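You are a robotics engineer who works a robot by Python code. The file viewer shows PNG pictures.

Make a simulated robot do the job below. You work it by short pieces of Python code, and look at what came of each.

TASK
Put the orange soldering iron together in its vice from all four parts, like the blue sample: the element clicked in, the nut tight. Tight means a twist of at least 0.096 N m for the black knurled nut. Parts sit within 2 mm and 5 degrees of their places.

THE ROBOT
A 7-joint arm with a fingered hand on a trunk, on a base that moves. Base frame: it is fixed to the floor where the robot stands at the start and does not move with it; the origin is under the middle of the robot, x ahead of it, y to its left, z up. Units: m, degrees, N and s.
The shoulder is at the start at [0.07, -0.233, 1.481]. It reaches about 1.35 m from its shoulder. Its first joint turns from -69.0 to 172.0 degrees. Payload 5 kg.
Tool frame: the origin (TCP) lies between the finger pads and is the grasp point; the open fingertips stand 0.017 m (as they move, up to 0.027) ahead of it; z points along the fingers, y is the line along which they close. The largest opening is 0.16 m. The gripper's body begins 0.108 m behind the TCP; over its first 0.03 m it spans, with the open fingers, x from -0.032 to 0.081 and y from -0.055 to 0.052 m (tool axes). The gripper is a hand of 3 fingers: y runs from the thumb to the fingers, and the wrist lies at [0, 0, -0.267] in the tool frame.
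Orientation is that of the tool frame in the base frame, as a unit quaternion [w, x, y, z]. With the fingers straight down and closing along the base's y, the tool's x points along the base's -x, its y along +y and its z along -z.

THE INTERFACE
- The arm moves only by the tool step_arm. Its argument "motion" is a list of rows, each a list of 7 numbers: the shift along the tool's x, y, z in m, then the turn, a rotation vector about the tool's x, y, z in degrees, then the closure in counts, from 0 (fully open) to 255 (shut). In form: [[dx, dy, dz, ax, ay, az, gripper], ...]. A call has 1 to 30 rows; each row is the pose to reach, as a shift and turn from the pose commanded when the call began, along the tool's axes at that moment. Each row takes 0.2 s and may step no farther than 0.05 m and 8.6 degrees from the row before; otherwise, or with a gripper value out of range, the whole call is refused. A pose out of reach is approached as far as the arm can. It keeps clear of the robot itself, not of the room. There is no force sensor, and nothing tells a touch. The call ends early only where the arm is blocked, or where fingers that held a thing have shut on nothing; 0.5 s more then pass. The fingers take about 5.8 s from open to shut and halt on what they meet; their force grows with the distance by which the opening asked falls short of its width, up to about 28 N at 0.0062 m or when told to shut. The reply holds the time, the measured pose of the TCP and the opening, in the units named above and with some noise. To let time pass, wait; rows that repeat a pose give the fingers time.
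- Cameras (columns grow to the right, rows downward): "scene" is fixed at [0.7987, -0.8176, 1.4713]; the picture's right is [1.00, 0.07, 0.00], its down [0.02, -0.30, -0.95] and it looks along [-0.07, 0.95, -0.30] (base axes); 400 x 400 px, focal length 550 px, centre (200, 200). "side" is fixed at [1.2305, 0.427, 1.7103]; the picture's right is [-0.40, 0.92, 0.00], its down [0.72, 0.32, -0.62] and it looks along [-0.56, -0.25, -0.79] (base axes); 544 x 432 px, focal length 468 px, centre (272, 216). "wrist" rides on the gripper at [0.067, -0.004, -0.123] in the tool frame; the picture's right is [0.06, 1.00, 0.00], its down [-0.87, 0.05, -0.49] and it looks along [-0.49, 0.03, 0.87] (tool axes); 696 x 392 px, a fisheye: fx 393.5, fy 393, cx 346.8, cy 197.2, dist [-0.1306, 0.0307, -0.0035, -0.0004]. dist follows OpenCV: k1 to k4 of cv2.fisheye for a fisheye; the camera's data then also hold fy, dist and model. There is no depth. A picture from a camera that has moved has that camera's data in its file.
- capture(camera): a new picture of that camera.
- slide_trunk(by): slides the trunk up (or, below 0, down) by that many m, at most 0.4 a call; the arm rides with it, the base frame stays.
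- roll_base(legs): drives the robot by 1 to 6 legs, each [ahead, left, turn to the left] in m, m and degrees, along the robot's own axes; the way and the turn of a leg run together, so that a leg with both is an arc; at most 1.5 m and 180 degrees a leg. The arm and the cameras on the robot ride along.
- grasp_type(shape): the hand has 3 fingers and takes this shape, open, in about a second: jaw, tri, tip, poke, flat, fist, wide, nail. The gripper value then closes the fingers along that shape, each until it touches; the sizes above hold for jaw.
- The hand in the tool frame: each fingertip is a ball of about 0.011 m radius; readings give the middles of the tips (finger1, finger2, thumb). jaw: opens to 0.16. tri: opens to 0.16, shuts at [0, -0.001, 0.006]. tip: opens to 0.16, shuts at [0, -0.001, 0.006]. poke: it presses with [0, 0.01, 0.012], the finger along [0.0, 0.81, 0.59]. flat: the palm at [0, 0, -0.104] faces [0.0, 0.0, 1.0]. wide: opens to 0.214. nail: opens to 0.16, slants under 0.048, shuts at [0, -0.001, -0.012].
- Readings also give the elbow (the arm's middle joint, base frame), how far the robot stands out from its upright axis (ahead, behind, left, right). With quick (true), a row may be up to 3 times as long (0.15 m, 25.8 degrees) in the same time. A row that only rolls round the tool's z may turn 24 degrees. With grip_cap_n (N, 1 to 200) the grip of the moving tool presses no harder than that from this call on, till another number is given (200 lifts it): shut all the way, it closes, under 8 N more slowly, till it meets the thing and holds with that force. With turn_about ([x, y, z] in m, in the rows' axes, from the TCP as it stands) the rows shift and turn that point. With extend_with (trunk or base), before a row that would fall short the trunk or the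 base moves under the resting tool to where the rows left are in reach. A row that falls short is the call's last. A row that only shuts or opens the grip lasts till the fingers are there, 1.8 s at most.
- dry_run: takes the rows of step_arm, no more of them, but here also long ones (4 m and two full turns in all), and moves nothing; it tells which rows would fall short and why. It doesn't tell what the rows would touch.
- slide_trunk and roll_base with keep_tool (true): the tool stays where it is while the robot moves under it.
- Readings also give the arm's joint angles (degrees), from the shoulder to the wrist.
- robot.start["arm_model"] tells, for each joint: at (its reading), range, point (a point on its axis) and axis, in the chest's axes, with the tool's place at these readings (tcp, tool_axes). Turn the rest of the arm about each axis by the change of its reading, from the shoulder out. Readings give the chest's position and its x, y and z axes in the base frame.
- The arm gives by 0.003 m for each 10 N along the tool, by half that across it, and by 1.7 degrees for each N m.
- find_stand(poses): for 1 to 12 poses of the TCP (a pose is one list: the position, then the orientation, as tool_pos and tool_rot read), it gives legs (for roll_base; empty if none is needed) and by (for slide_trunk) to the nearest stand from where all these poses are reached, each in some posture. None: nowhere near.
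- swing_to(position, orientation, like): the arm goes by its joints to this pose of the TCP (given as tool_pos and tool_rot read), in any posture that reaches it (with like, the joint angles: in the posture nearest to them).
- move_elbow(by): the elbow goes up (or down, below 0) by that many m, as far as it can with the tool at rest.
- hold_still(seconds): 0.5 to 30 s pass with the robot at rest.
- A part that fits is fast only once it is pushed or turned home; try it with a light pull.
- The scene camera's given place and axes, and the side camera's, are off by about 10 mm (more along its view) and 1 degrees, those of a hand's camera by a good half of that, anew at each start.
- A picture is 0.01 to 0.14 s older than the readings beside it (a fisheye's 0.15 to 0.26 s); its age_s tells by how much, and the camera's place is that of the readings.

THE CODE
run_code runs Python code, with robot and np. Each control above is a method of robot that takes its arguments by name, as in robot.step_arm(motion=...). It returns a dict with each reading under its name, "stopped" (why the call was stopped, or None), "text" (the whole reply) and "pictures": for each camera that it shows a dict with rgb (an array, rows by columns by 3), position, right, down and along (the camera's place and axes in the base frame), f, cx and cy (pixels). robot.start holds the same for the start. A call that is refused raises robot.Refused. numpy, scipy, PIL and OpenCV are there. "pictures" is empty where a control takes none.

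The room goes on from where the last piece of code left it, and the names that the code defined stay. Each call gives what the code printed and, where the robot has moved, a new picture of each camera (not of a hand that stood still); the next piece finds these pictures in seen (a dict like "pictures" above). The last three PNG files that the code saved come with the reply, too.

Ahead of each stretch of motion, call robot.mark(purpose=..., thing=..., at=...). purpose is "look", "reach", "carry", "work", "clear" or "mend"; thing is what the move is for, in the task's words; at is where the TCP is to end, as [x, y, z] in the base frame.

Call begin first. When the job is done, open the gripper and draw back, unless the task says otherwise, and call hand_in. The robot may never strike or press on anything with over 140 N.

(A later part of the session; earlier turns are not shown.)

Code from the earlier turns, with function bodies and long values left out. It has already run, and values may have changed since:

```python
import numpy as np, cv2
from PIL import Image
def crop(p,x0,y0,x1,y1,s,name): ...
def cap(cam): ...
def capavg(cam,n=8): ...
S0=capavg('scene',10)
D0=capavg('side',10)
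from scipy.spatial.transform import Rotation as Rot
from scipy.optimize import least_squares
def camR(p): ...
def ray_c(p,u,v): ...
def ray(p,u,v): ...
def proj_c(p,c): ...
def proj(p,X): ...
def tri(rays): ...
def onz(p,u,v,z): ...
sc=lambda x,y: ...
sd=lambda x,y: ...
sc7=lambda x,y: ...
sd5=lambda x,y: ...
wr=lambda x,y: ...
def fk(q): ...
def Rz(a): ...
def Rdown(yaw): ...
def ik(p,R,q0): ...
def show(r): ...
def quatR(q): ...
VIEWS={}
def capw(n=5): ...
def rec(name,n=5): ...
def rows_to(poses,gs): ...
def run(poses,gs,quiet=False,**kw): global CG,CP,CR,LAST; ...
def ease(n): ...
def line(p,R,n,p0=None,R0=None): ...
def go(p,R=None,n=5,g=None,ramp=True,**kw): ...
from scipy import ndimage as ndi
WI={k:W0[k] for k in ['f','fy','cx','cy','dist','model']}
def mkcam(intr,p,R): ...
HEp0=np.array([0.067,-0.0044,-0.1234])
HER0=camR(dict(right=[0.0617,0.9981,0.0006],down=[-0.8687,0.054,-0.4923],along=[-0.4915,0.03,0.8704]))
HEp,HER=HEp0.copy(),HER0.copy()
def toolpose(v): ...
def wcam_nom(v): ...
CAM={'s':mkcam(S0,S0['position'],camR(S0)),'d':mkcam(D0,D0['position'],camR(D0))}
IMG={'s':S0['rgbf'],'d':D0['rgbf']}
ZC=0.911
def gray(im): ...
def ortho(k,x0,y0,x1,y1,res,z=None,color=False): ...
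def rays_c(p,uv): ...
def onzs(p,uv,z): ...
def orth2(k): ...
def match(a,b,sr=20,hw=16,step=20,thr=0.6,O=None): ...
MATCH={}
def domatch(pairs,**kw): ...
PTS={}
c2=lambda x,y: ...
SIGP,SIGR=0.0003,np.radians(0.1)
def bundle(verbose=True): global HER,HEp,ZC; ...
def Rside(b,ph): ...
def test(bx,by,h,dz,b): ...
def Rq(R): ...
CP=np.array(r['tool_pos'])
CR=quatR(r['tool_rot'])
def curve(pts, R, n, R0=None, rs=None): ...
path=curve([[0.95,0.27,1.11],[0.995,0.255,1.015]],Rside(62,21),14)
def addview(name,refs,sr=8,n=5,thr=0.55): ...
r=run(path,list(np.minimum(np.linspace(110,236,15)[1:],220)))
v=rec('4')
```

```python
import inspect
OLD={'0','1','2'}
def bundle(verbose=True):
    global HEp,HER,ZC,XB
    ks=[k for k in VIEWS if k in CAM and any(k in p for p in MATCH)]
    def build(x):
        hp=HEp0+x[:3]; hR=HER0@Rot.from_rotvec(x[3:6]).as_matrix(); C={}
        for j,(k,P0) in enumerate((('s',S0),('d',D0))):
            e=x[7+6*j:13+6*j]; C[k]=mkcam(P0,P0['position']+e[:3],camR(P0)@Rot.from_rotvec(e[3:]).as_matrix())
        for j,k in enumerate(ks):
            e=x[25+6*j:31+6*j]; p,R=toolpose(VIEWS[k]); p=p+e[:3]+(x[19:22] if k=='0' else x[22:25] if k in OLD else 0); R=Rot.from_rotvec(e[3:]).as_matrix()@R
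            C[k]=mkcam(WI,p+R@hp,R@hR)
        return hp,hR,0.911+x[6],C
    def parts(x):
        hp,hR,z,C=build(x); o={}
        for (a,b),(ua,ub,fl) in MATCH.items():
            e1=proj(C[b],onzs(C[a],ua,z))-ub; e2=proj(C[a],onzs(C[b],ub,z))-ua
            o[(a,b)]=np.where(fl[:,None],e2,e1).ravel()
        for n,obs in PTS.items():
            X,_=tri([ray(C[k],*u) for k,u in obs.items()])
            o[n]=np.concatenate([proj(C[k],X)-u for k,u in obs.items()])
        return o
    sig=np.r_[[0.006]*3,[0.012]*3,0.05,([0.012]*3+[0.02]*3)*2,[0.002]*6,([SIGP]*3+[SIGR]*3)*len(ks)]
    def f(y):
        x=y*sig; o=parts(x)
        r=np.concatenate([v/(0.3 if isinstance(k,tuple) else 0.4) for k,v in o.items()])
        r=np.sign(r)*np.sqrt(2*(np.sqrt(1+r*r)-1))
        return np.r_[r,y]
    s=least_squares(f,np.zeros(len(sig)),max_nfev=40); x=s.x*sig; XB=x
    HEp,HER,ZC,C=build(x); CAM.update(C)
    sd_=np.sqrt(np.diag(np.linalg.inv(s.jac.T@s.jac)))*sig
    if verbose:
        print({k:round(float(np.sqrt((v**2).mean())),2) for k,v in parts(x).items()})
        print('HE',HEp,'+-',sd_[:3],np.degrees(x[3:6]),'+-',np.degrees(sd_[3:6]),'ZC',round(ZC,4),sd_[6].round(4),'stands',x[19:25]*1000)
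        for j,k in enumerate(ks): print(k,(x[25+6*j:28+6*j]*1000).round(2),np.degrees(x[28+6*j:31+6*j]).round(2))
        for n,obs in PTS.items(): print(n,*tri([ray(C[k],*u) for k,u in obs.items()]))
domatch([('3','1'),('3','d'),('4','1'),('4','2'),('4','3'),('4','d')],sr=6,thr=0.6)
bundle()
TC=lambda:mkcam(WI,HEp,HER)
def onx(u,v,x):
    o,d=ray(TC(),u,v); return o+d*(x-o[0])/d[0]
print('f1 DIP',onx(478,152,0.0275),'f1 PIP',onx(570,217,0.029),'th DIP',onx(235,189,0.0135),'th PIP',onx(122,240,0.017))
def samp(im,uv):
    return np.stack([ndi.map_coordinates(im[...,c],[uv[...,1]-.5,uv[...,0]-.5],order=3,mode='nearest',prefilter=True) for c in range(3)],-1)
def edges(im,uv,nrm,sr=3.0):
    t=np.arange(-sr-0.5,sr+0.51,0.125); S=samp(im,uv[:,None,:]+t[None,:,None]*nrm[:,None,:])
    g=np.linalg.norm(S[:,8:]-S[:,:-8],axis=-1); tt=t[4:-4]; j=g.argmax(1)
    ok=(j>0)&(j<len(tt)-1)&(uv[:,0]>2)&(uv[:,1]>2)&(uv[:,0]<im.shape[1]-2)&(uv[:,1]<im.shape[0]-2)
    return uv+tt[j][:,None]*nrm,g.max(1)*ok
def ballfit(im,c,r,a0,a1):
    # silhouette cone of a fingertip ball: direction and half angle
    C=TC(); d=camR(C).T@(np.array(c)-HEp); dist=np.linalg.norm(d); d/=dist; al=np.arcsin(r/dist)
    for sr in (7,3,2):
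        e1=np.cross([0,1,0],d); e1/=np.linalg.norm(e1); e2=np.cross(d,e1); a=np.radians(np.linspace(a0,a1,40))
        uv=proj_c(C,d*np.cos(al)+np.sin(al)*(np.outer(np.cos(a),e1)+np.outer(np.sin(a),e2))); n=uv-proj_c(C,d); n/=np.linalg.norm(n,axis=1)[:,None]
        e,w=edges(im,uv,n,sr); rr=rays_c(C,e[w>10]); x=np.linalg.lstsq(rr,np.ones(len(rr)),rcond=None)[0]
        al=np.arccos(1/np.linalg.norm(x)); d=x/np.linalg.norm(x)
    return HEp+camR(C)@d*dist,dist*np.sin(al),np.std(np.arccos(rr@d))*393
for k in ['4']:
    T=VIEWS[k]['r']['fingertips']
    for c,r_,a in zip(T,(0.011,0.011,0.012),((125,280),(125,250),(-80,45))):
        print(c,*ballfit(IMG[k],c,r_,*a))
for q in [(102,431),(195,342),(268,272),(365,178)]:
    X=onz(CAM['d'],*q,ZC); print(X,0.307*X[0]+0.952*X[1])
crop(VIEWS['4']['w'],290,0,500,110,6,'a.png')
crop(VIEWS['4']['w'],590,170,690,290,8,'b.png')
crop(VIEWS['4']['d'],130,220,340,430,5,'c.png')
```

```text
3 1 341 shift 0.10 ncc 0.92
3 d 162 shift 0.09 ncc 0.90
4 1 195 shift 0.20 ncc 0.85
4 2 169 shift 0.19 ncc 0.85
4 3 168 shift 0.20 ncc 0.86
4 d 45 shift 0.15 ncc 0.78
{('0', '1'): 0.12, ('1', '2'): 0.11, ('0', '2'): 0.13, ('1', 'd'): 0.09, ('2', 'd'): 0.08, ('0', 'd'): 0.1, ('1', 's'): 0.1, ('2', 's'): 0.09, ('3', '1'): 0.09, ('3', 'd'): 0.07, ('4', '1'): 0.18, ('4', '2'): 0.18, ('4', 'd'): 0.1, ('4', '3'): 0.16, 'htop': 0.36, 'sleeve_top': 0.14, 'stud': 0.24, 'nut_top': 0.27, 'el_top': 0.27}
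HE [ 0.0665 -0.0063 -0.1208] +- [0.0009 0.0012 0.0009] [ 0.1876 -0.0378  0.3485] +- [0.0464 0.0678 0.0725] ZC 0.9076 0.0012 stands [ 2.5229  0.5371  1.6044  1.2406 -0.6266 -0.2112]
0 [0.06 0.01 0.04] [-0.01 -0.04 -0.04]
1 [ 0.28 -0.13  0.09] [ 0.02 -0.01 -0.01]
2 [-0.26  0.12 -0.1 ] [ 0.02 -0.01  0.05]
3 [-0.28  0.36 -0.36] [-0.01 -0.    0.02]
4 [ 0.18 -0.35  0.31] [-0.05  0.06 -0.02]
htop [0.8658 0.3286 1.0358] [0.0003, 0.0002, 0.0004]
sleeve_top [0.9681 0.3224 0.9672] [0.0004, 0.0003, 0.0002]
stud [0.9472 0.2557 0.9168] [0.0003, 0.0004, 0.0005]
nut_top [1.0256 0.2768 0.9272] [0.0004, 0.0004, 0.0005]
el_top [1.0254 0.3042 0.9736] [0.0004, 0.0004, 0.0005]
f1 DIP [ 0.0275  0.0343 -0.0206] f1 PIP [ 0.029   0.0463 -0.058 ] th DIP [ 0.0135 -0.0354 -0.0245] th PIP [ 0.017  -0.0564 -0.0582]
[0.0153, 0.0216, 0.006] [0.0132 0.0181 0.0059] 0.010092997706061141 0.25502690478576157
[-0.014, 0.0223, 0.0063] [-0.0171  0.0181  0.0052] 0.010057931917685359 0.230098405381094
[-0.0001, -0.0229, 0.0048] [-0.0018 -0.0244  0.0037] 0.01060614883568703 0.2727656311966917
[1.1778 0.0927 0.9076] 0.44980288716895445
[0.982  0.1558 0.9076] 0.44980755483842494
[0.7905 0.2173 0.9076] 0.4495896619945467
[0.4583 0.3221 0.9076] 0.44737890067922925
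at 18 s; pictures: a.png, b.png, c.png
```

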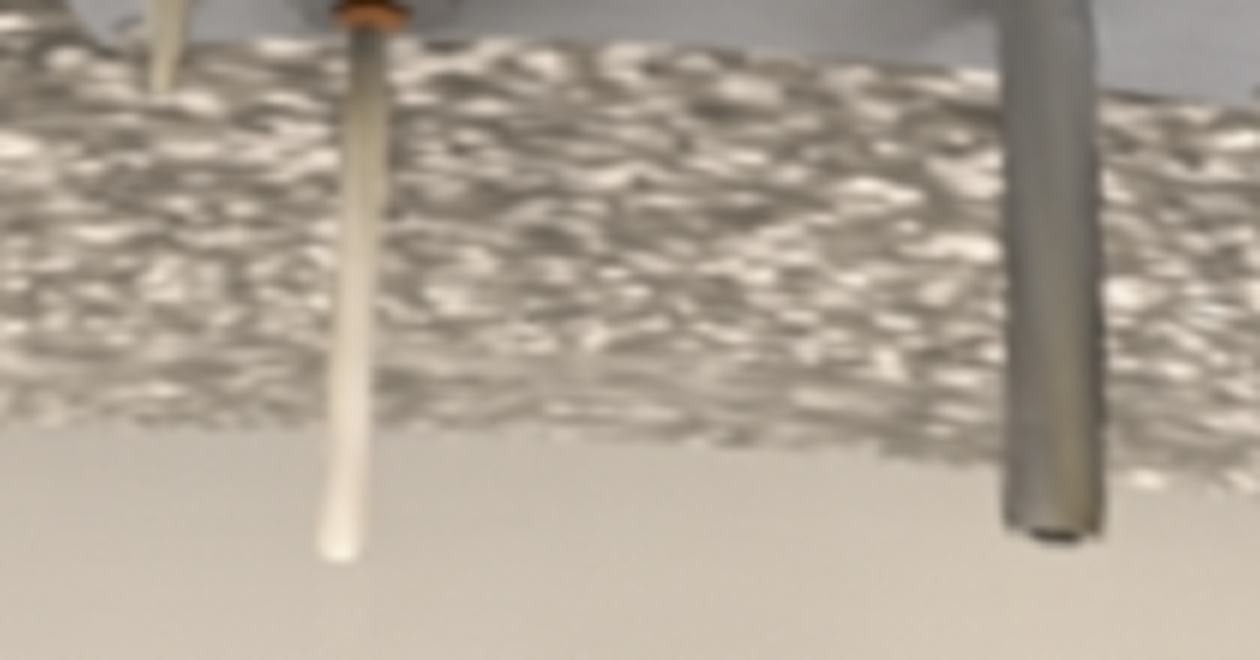

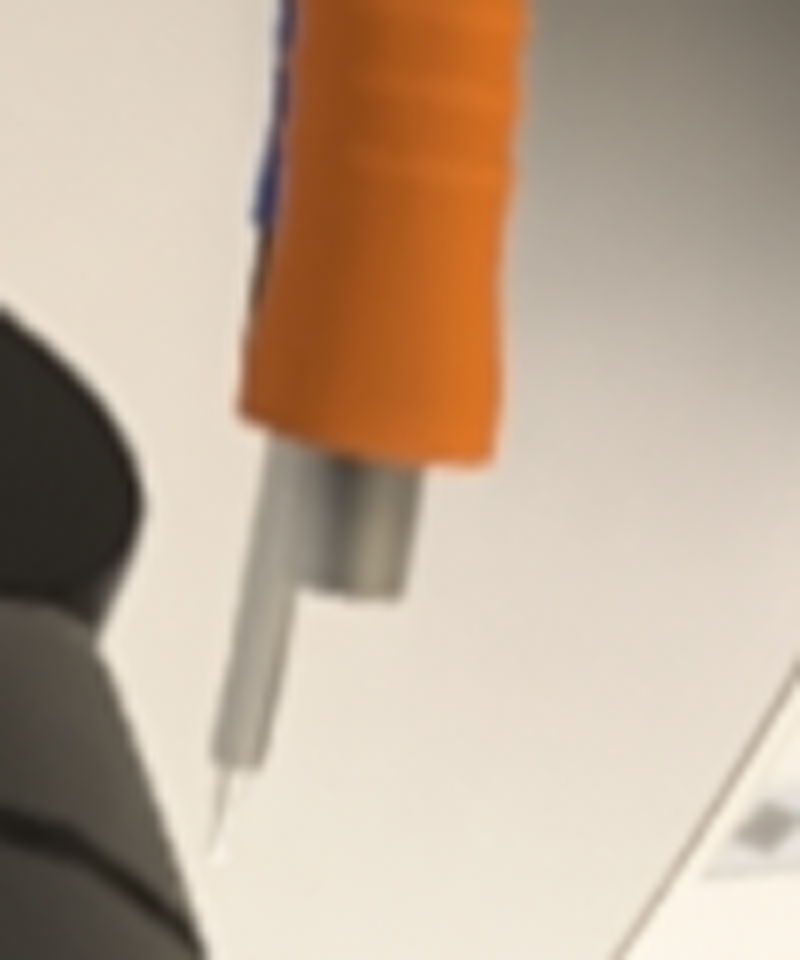

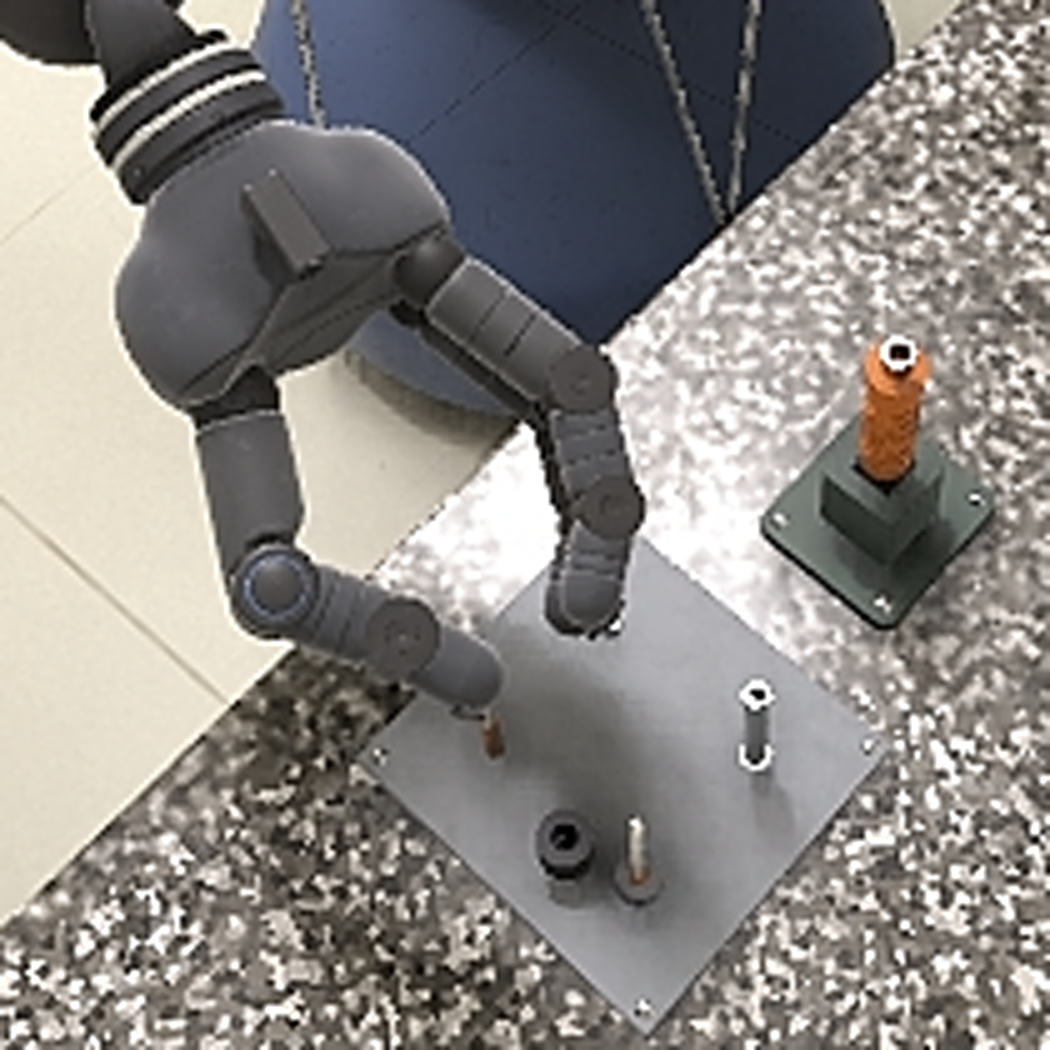

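```python
def overlay(im,cam,box,s,circles=(),lines=(),pts=(),flip=False,gain=1.0):
    x0,y0,x1,y1=box; c=cv2.resize(np.clip(im[y0:y1,x0:x1]*gain,0,255).astype(np.uint8),None,fx=s,fy=s,interpolation=cv2.INTER_CUBIC)
    T=lambda uv:np.round(((np.atleast_2d(uv)-[x0,y0])*s-0.5)*16).astype(np.int32)
    for X,r in circles:
        d=np.array(X)-cam['position']; D=np.linalg.norm(d); d/=D; e1=np.cross(d,[0.3,0.2,1]); e1/=np.linalg.norm(e1); e2=np.cross(d,e1); a=np.linspace(0,2*np.pi,60)
        rr=r/np.sqrt(1-(r/D)**2)
        cv2.polylines(c,[T(proj(cam,X+rr*(np.outer(np.cos(a),e1)+np.outer(np.sin(a),e2))))],True,(0,255,0),1,cv2.LINE_AA,4)
    for L in lines: cv2.polylines(c,[T(proj(cam,np.array(L)))],False,(0,255,255),1,cv2.LINE_AA,4)
    for X in pts: cv2.circle(c,tuple(int(t) for t in T(proj(cam,np.array(X)))[0]),32,(255,0,0),-1,cv2.LINE_AA,4)
    return c[::-1,::-1] if flip else c
def save(im,n): Image.fromarray(np.ascontiguousarray(im)).save(n)
FE=np.array([0.0685,-0.0035,-0.1198])   # camera in the fingers' frame (trial)
def fpose(k):
    R=camR(CAM[k])@HER.T; return CAM[k]['position']-R@FE,R
def tipsW(k):
    p,R=fpose(k); return [(p+R@np.array(t),r_) for t,r_ in zip(VIEWS[k]['r']['fingertips'],(0.011,0.011,0.012))]
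save(overlay(VIEWS['4']['d']['rgbf'],CAM['d'],(195,310,275,375),14,tipsW('4'),gain=1.3),'a.png')
save(np.vstack([overlay(IMG['4'],CAM['4'],(220,110,480,280),5,tipsW('4'),gain=1.5),np.hstack([overlay(IMG['1'],CAM['1'],(60,130,190,260),5,tipsW('1'),gain=1.5),overlay(IMG['1'],CAM['1'],(500,130,630,260),5,tipsW('1'),gain=1.5)])]),'b.png')
save(np.hstack([overlay(VIEWS['1']['s']['rgbf'],CAM['s'],(180,135,255,195),10,tipsW('1')),overlay(VIEWS['3']['s']['rgbf'],CAM['s'],(240,175,295,235),10,tipsW('3'))]),'c.png')
```

```text
at 18 s; pictures: a.png, b.png, c.png
```

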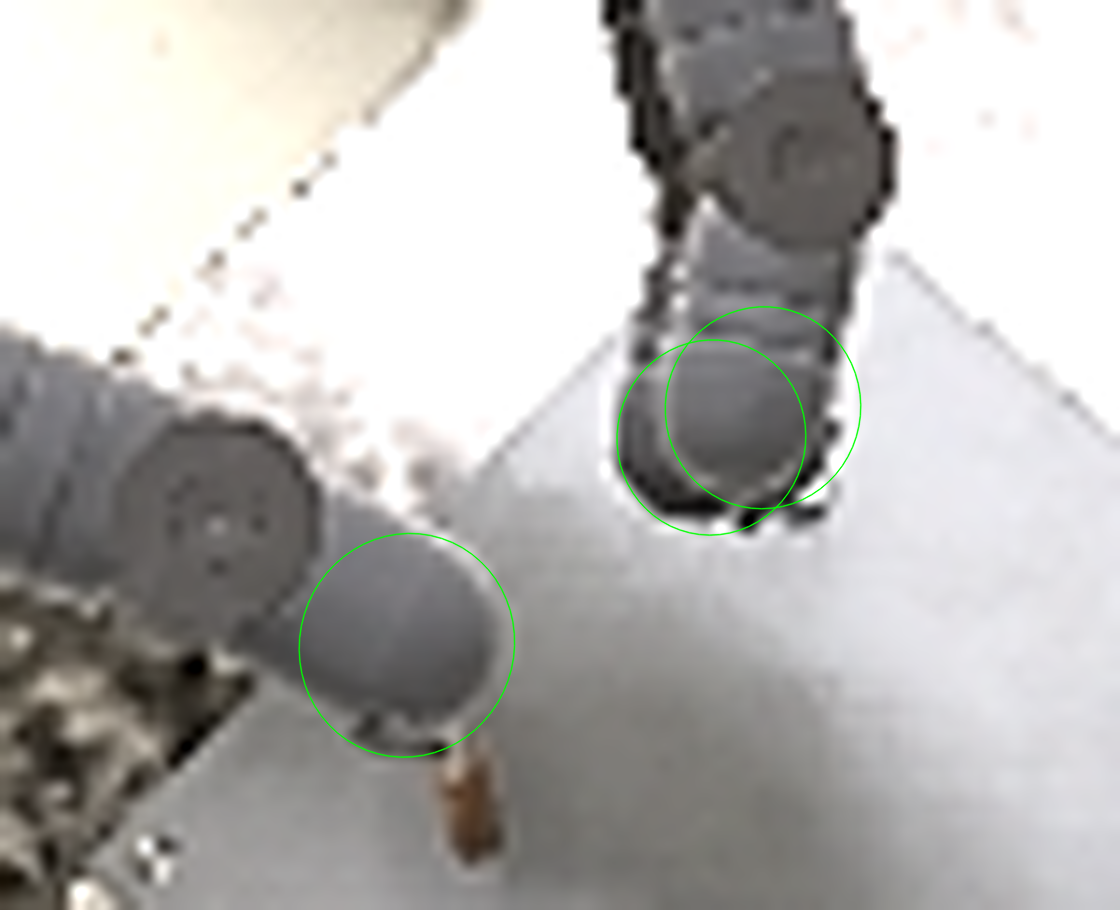

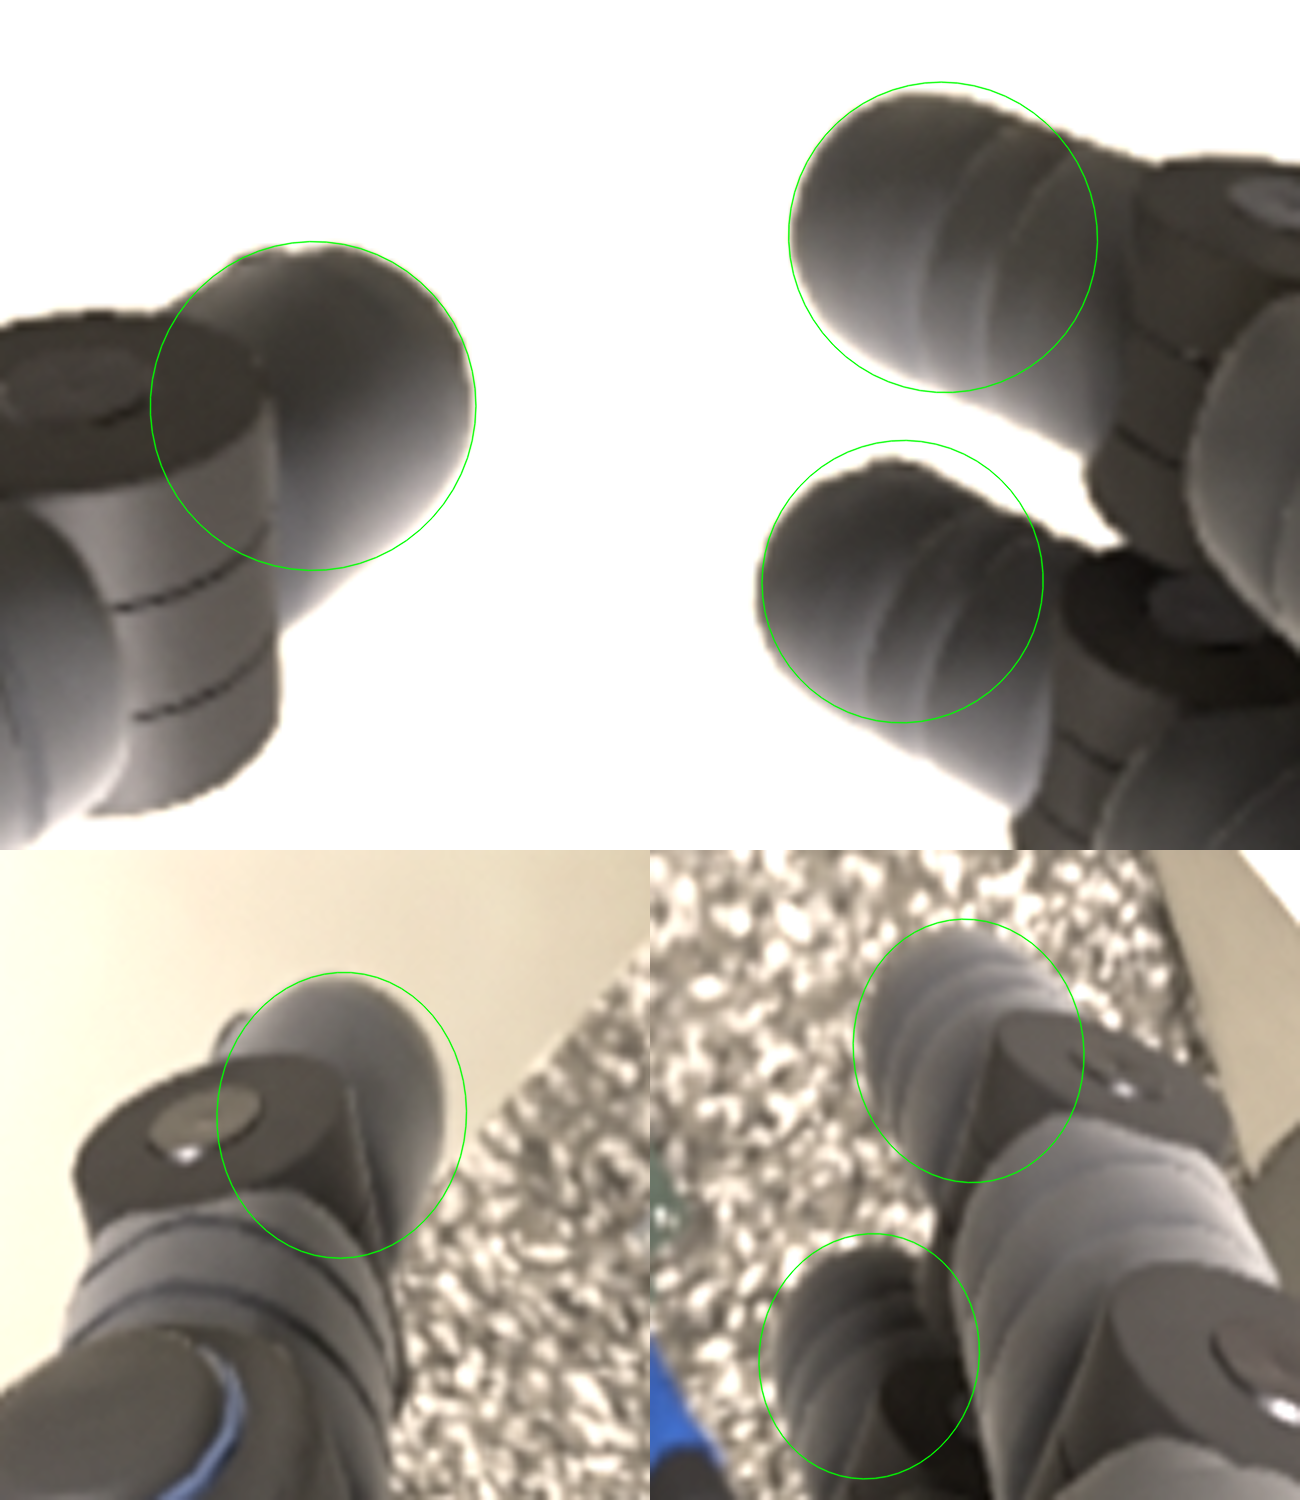

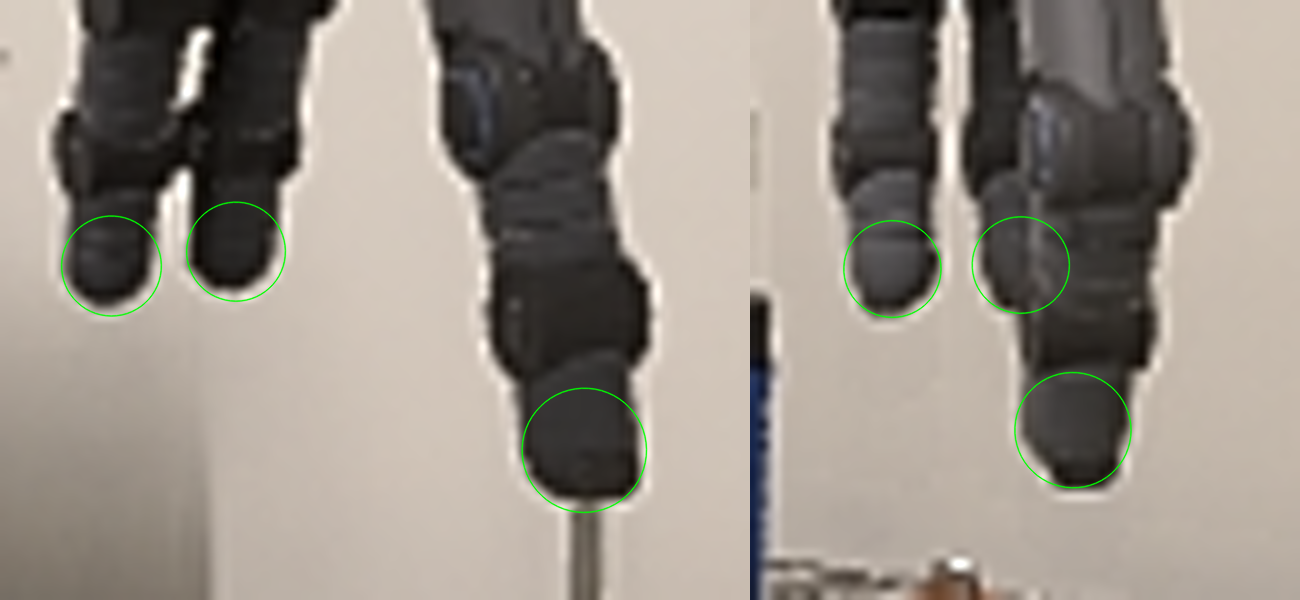

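```python
FE=np.array([0.0683,-0.0033,-0.1188])
def sil(cam,a,b,r,ss):
    a=np.array(a);b=np.array(b); ax=(b-a)/np.linalg.norm(b-a); P=a+np.outer(ss,b-a)
    d=cam['position']-a; d=d-ax*(d@ax); D=np.linalg.norm(d); d/=D; e=np.cross(ax,d); c=r/D; s=np.sqrt(1-c*c)
    return P+r*(c*d+s*e),P+r*(c*d-s*e)
def ring(c,r,ax=(0,0,1),n=40):
    ax=np.array(ax,float); ax/=np.linalg.norm(ax); e1=np.cross([0,1,0],ax); e1/=np.linalg.norm(e1); e2=np.cross(ax,e1); a=np.linspace(0,2*np.pi,n)
    return np.array(c)+r*(np.outer(np.cos(a),e1)+np.outer(np.sin(a),e2))
def cyl(cam,a,b,r):
    ax=np.array(b)-np.array(a); return list(sil(cam,a,b,r,np.linspace(0,1,8)))+[ring(a,r,ax),ring(b,r,ax)]
def vcyl(cam,x,y,z0,z1,r): return cyl(cam,[x,y,z0],[x,y,z1],r)
def fitcyl(a,b,r,obs,tilt=True,srs=(2.0,1.2),wmin=6):
    a=np.array(a,float);b=np.array(b,float)
    for sr in srs:
        D=[]
        for cam,im,s0,s1 in obs:
            L,Rr=sil(cam,a,b,r,np.linspace(s0,s1,25)); ul,ur=proj(cam,L),proj(cam,Rr)
            t=ul[-1]-ul[0]; n=np.array([-t[1],t[0]])/np.linalg.norm(t); n=np.tile(n,(25,1))
            for sg,u in ((1,ul),(-1,ur)):
                e,w=edges(im,u,n,sr); m=w>wmin
                if m.any(): D.append((cam,sg,rays_c(cam,e[m])@camR(cam).T))
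        def un(x): 
            return np.r_[x[:2],a[2]],(np.r_[x[2:4],b[2]] if tilt else np.r_[x[:2],b[2]]),x[4]
        def f(x,sep=False):
            A,B,R_=un(x); ax=(B-A)/np.linalg.norm(B-A); o=[]
            for cam,sg,dd in D:
                nn=np.cross(dd,ax); nn/=np.linalg.norm(nn,axis=1)[:,None]
                o.append((nn@(cam['position']-A)-sg*R_)/np.linalg.norm(cam['position']-(A+B)/2)*cam['f'])
            return o if sep else np.concatenate(o)
        s=least_squares(f,np.r_[a[:2],b[:2],r],loss='soft_l1',f_scale=0.3,x_scale=1e-3); a,b,r=un(s.x)
    print('fit',a,b,'D %.2f'%(r*2000),[(len(o),round(float(np.median(o)),2)) for o in f(s.x,True)])
    return a,b,r
ob=lambda k,s0,s1:(CAM[k],IMG[k],s0,s1)
EL=fitcyl([1.0254,0.3042,0.921],[1.0254,0.3042,0.9736],0.0019,[ob(k,0.05,0.97) for k in '234'])
SL=fitcyl([0.9681,0.3224,0.912],[0.9681,0.3224,0.9672],0.0043,[ob('2',0.3,0.97),ob('3',0.3,0.97),ob('4',0.2,0.97)],tilt=False)
o=[]
for k,box,s in (('4',(310,0,390,105),9),('3',(255,205,325,290),11)):
    c=CAM[k]; o.append(overlay(IMG[k],c,box,s,lines=cyl(c,*EL)+[ring(EL[0],0.0033)])[:935])
save(np.hstack(o),'a.png')
```

```text
fit [1.0253 0.3046 0.921 ] [1.0252 0.3041 0.9736] D 3.41 [(25, -0.06), (25, -0.19), (25, 0.09), (23, 0.56), (22, -0.03), (22, 0.04)]
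fit [0.9684 0.323  0.912 ] [0.9684 0.323  0.9672] D 8.83 [(16, 0.01), (5, -0.06), (12, -0.67), (8, 0.36), (25, 0.14), (25, -0.15)]
at 18 s; pictures: a.png
```

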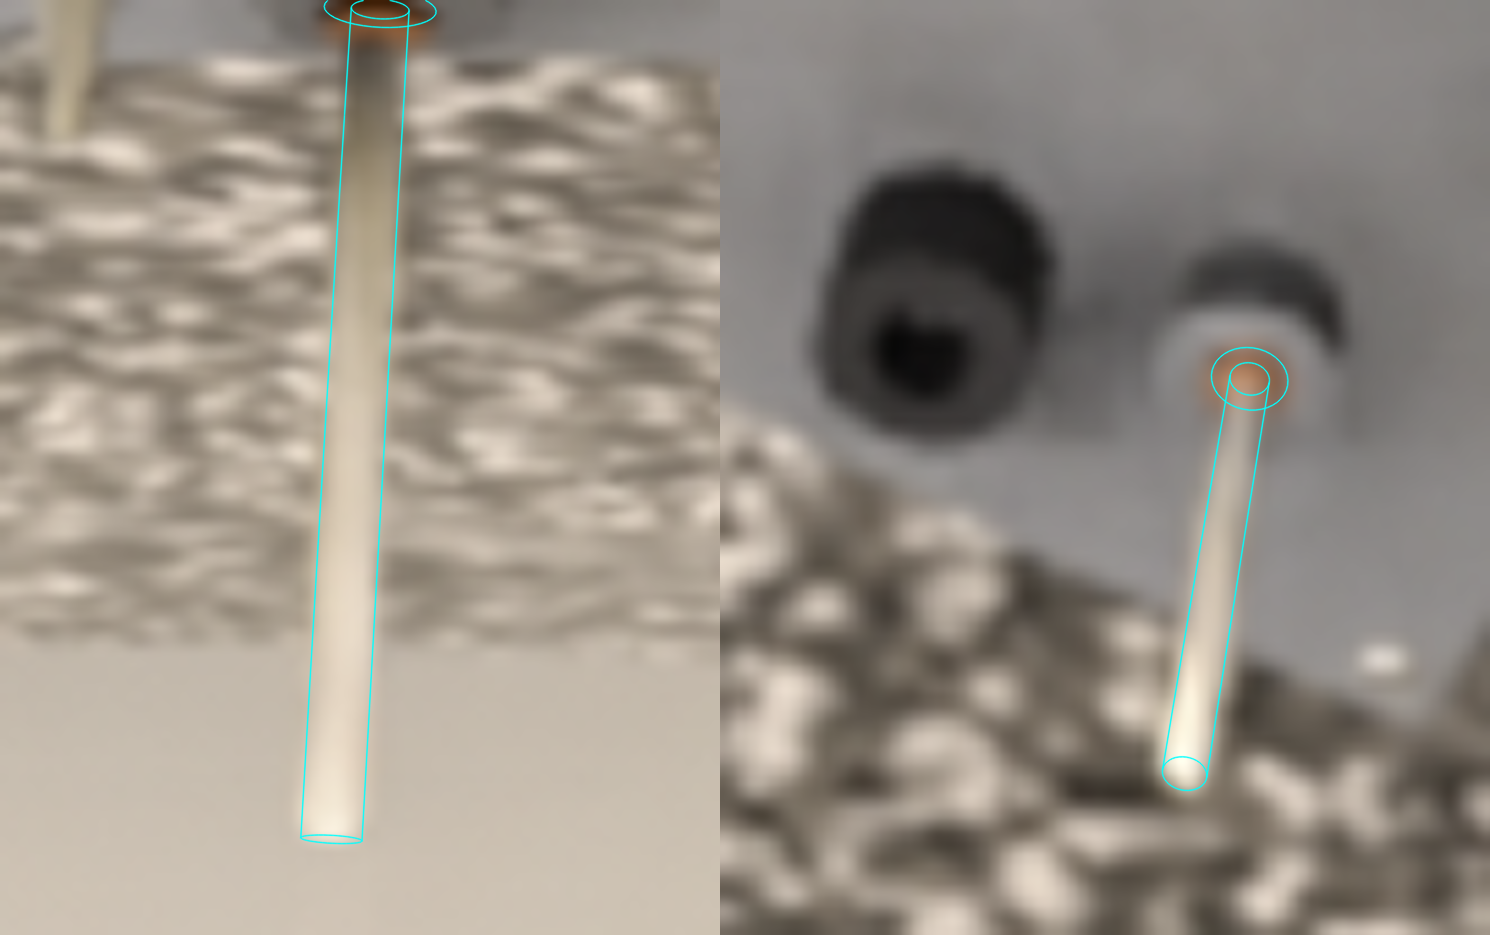

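```python
# map frame <-> command frame, from the last view that was localised
def setoff(k):
    global OFFP,OFFR
    p,R=fpose(k); cp,cr=VIEWS[k]['cmd']; OFFP=cp-p; OFFR=cr@R.T
    print('off',OFFP*1000,np.degrees(Rot.from_matrix(OFFR).as_rotvec()))
setoff('4')
def cmd(p,R): return np.array(p)+OFFP,OFFR@R
Rg=Rside(62,16); GC=np.array([0,0.0003,0.0055])
pg=np.array([1.0253,0.3043,0.9563])-Rg@GC
p,R=cmd(pg+[0,0,0.004],Rg)
robot.mark(purpose='reach',thing='element',at=[float(x) for x in pg])
path=curve([p+[-0.004,-0.008,0.03],p],R,9)
r=run(path,[230]*9)
v=rec('5'); CAM['5']=wcam_nom(v); IMG['5']=v['w']['rgbf']
save(overlay(IMG['5'],CAM['5'],(200,20,560,280),4,tipsW('5'),lines=cyl(CAM['5'],*EL)+cyl(CAM['5'],*SL),flip=True),'a.png')
save(overlay(v['d']['rgbf'],CAM['d'],(215,345,305,415),12,tipsW('5'),lines=cyl(CAM['d'],*EL)),'b.png')
```

```text
off [-1.338   4.0301 -4.1021] [ 0.1961 -0.0403  0.2462]
t 19.9 pos [1.0211, 0.3034, 0.9581] rot [0.515, -0.413, 0.683, 0.311] w 0.0166 stopped None
 tips [[0.0152, 0.0175, 0.0066], [-0.0143, 0.0184, 0.006], [-0.0003, -0.02, 0.0052]] q [73.5, 34.1, -122.4, 95.8, 32.1, -29.9, -11.7] base [0.2263, -0.1508, 29.8]
 err mm [-0.6448 -0.1211  0.3861] deg [-0.198   0.0042  0.0509]
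at 20 s; pictures: scene, wrist, side, a.png, b.png
```

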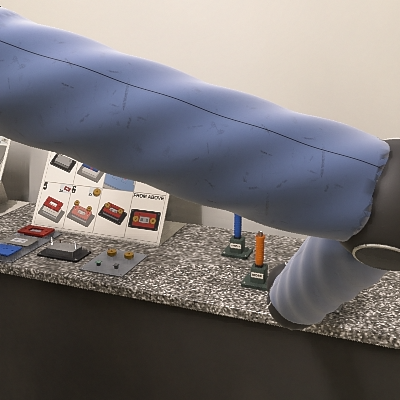

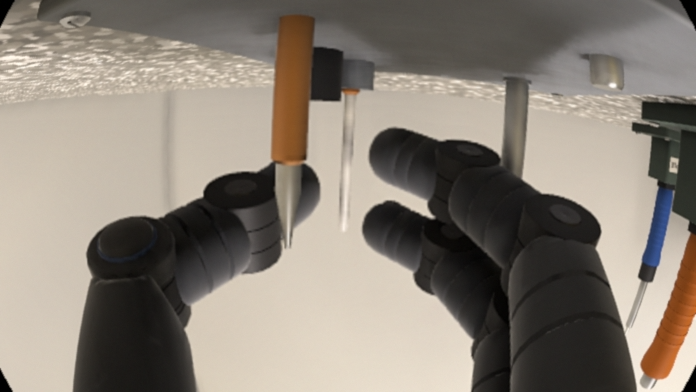

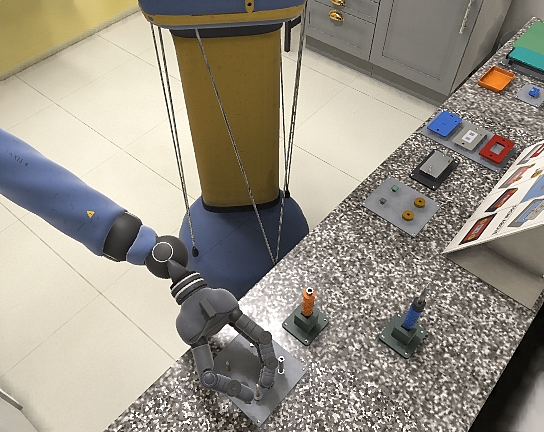

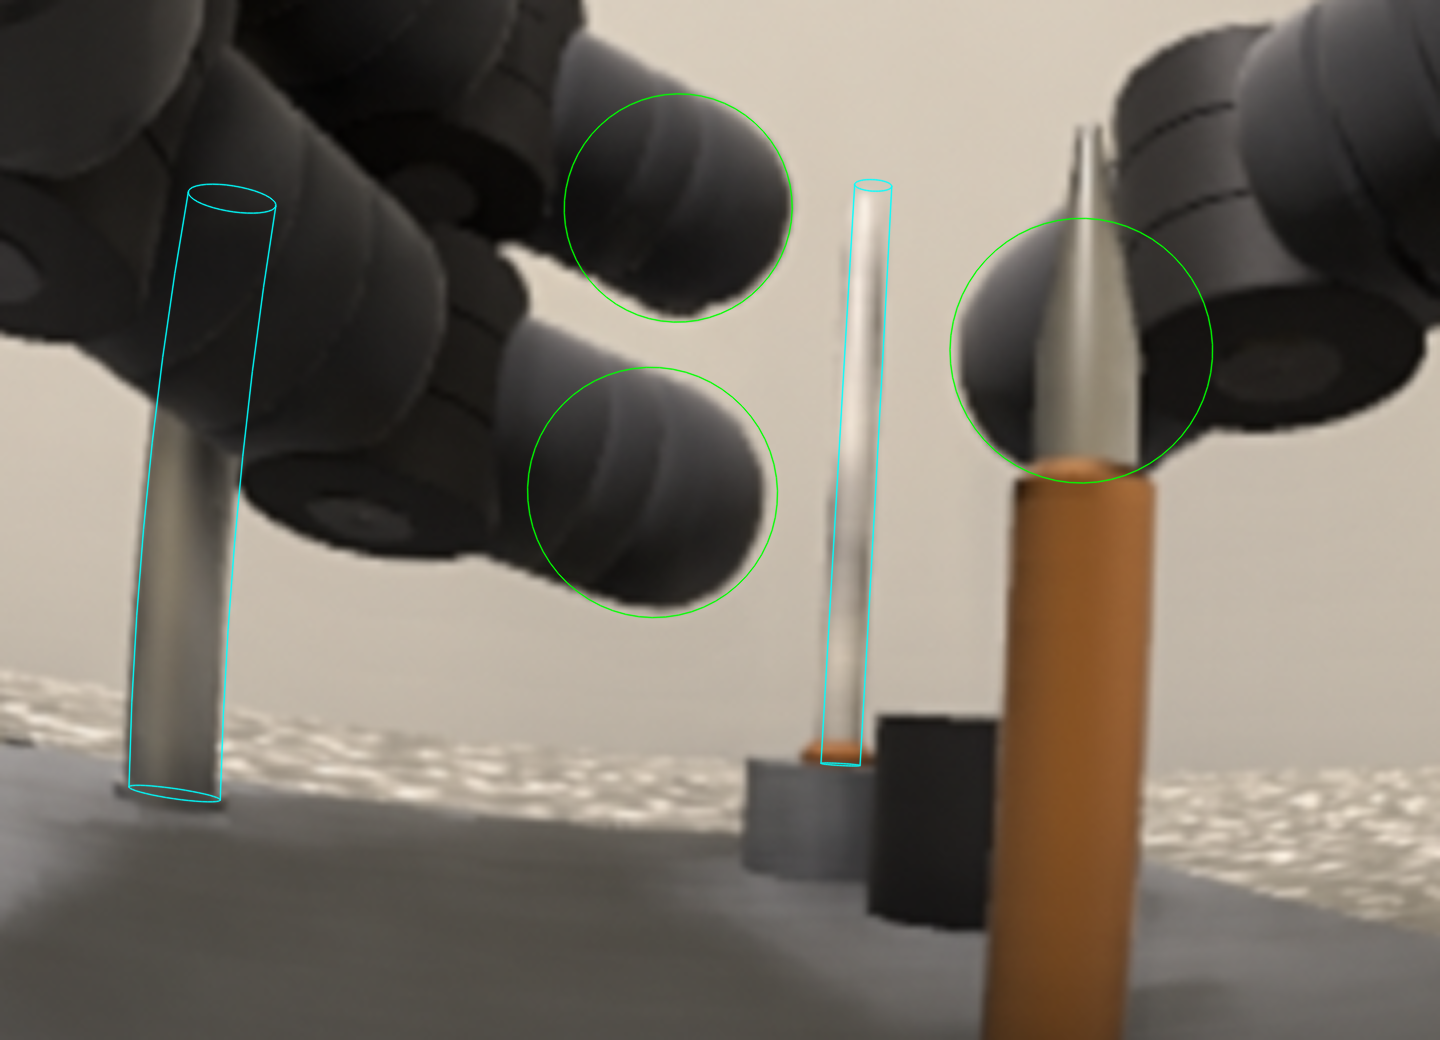

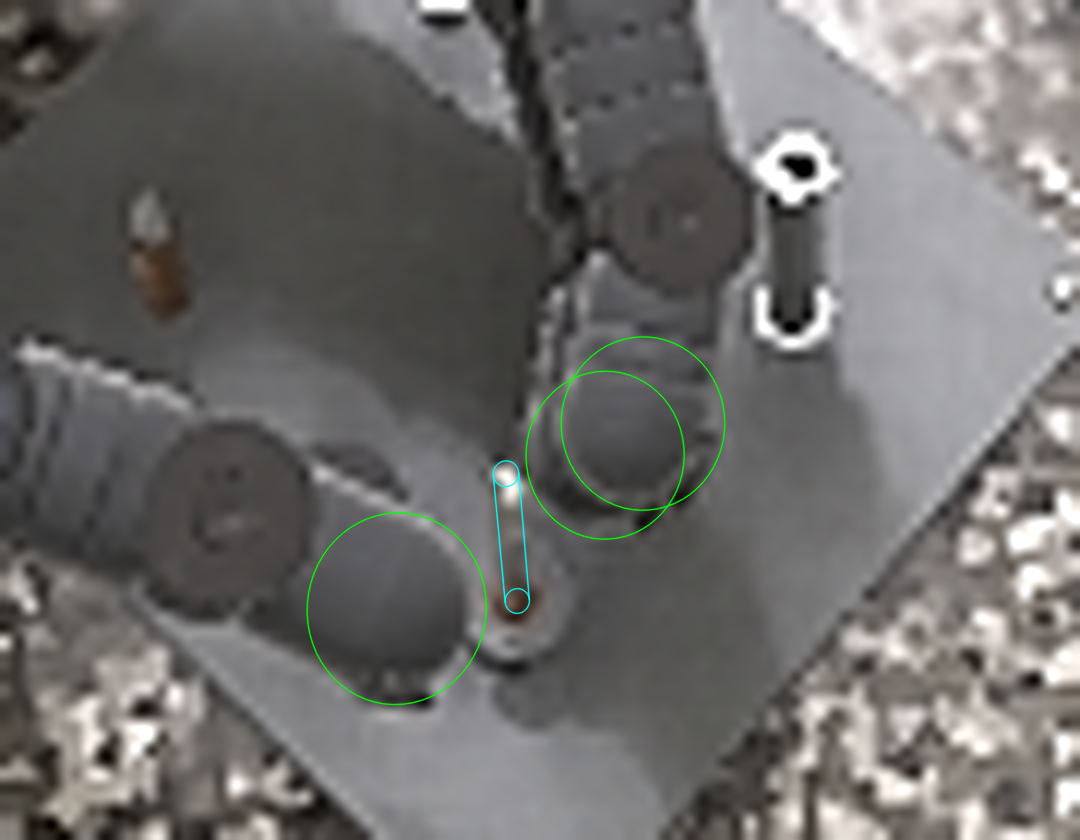

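```python
p2,R2=fpose('2')
for q in [(90,345),(137,418)]:
    o,d=ray(CAM['s'],215+q[0]/7,90+q[1]/7); o=R2.T@(o-p2); d=R2.T@d; c=o+d*(-0.004-o[1])/d[1]
    p5,R5=fpose('5'); print(c,'height over counter now',(p5+R5@c)[2]-ZC)
print('rod in finger frame',R5.T@(EL[0]-p5),R5.T@(EL[1]-p5))
pt=CP+[0,0,-0.0035]+CR@[0,0.0003,0]
r=run(line(pt,CR,2)+[(pt,CR)]*2,[230,230,255,255],grip_cap_n=10)
v=rec('6'); CAM['6']=wcam_nom(v); IMG['6']=v['w']['rgbf']
save(overlay(IMG['6'],CAM['6'],(250,40,450,270),5,tipsW('6'),lines=cyl(CAM['6'],*EL),flip=True),'a.png')
save(overlay(v['d']['rgbf'],CAM['d'],(215,345,305,415),12,tipsW('6'),lines=cyl(CAM['d'],*EL)),'b.png')
```

```text
[ 0.0865 -0.004  -0.1513] height over counter now 0.011211675991759096
[ 0.072 -0.004 -0.129] height over counter now 0.019021183445565026
rod in finger frame [ 0.0366 -0.0002  0.0151] [-0.0138 -0.0003  0.0002]
t 21.7 pos [1.0214, 0.3036, 0.9541] rot [0.515, -0.413, 0.683, 0.312] w 0.0007 stopped None
 tips [[0.0152, 0.0102, 0.0061], [-0.015, 0.008, 0.0055], [-0.0006, -0.0114, 0.0038]] q [73.2, 34.0, -122.3, 95.5, 32.2, -29.7, -11.8] base [0.2262, -0.1508, 29.8]
 err mm [-0.0794 -0.0608 -0.1142] deg [-0.1196  0.0514  0.11  ]
at 22 s; pictures: scene, wrist, side, a.png, b.png
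```

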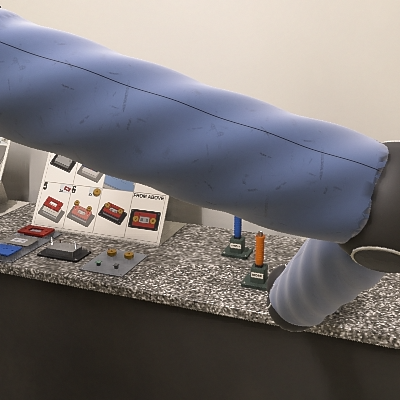

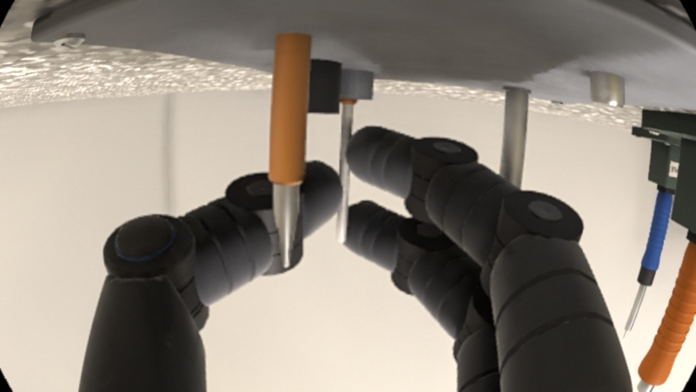

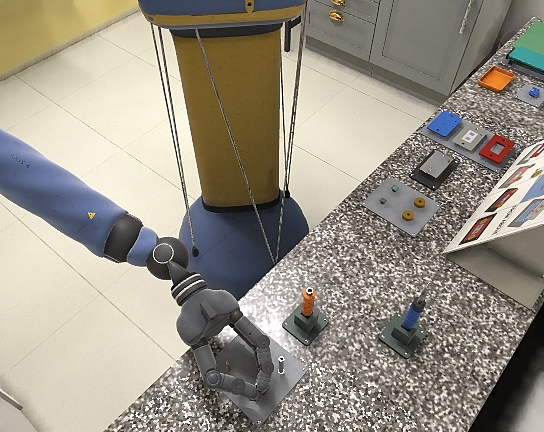

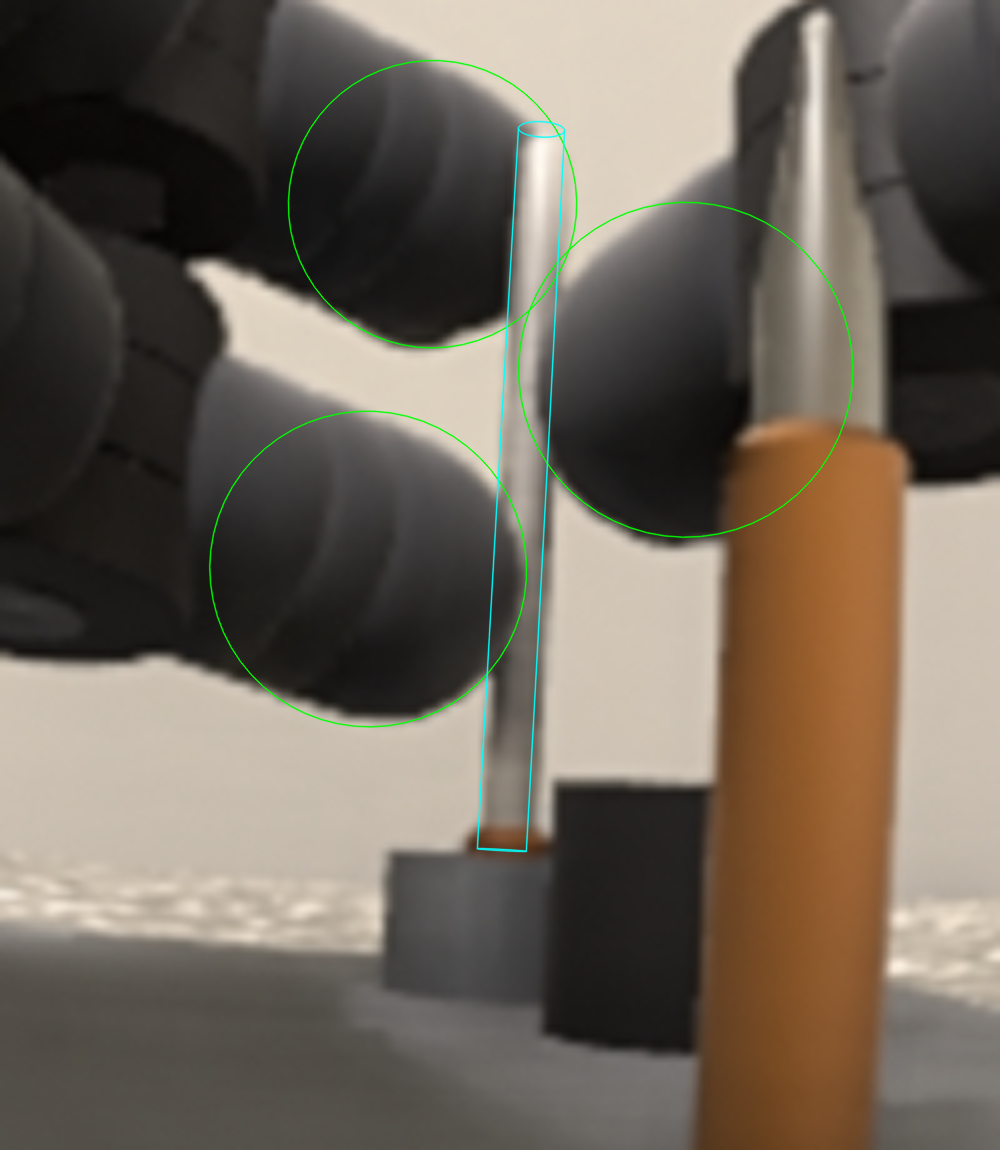

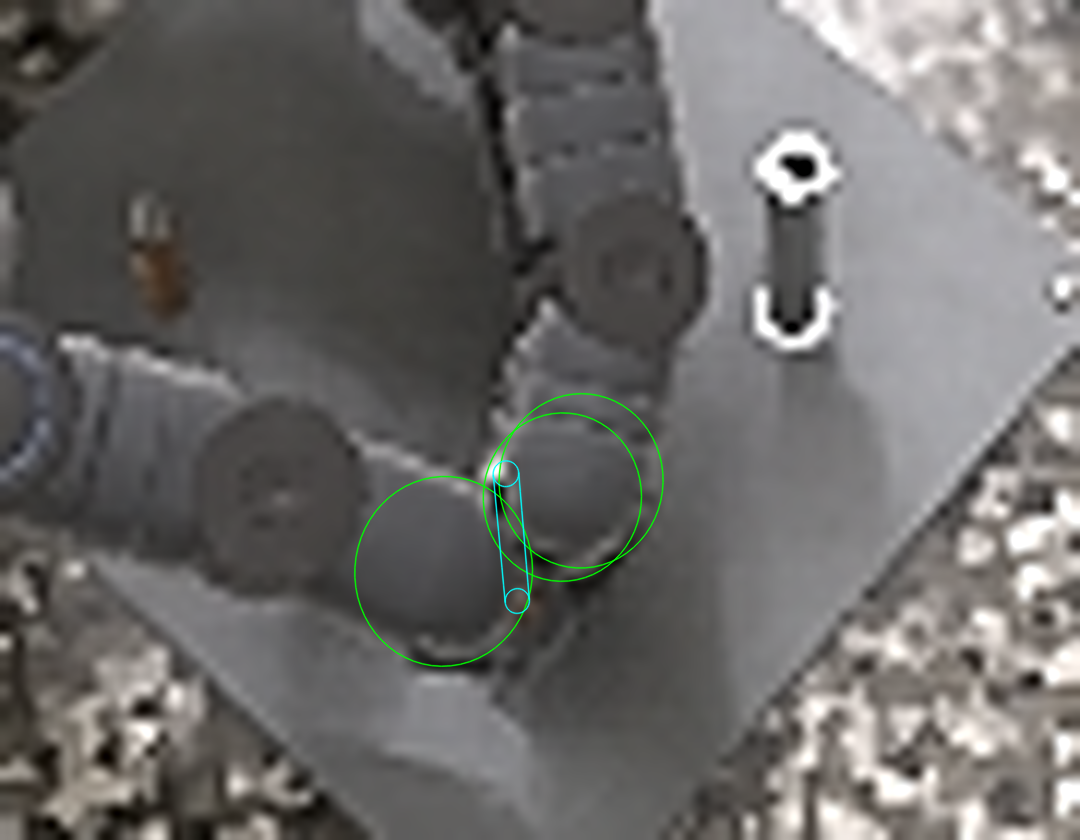

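```python
r=robot.hold_still(seconds=0.6); LAST=r; show(r)
def nv(k,n=5):
    v=rec(k,n); CAM[k]=wcam_nom(v); IMG[k]=v['w']['rgbf']; return v
v=nv('7')
def norm(im,ref=200): return im*ref/np.percentile(im,85)
save(np.hstack([overlay(norm(IMG[k]),CAM[k],(310,60,390,260),6,lines=[],flip=True) for k in '567']),'a.png')
save(np.hstack([overlay(VIEWS[k]['d']['rgbf'],CAM['d'],(240,370,275,405),14,gain=1.5) for k in '567']),'b.png')
```

```text
t 22.3 pos [1.0213, 0.3036, 0.9541] rot [0.516, -0.412, 0.683, 0.312] w 0.0006 stopped None
 tips [[0.0152, 0.0102, 0.0061], [-0.0143, 0.0097, 0.0061], [0.0001, -0.0112, 0.0038]] q [73.2, 34.0, -122.3, 95.5, 32.2, -29.7, -11.7] base [0.2262, -0.1508, 29.8]
at 22 s; pictures: scene, wrist, side, a.png, b.png
```

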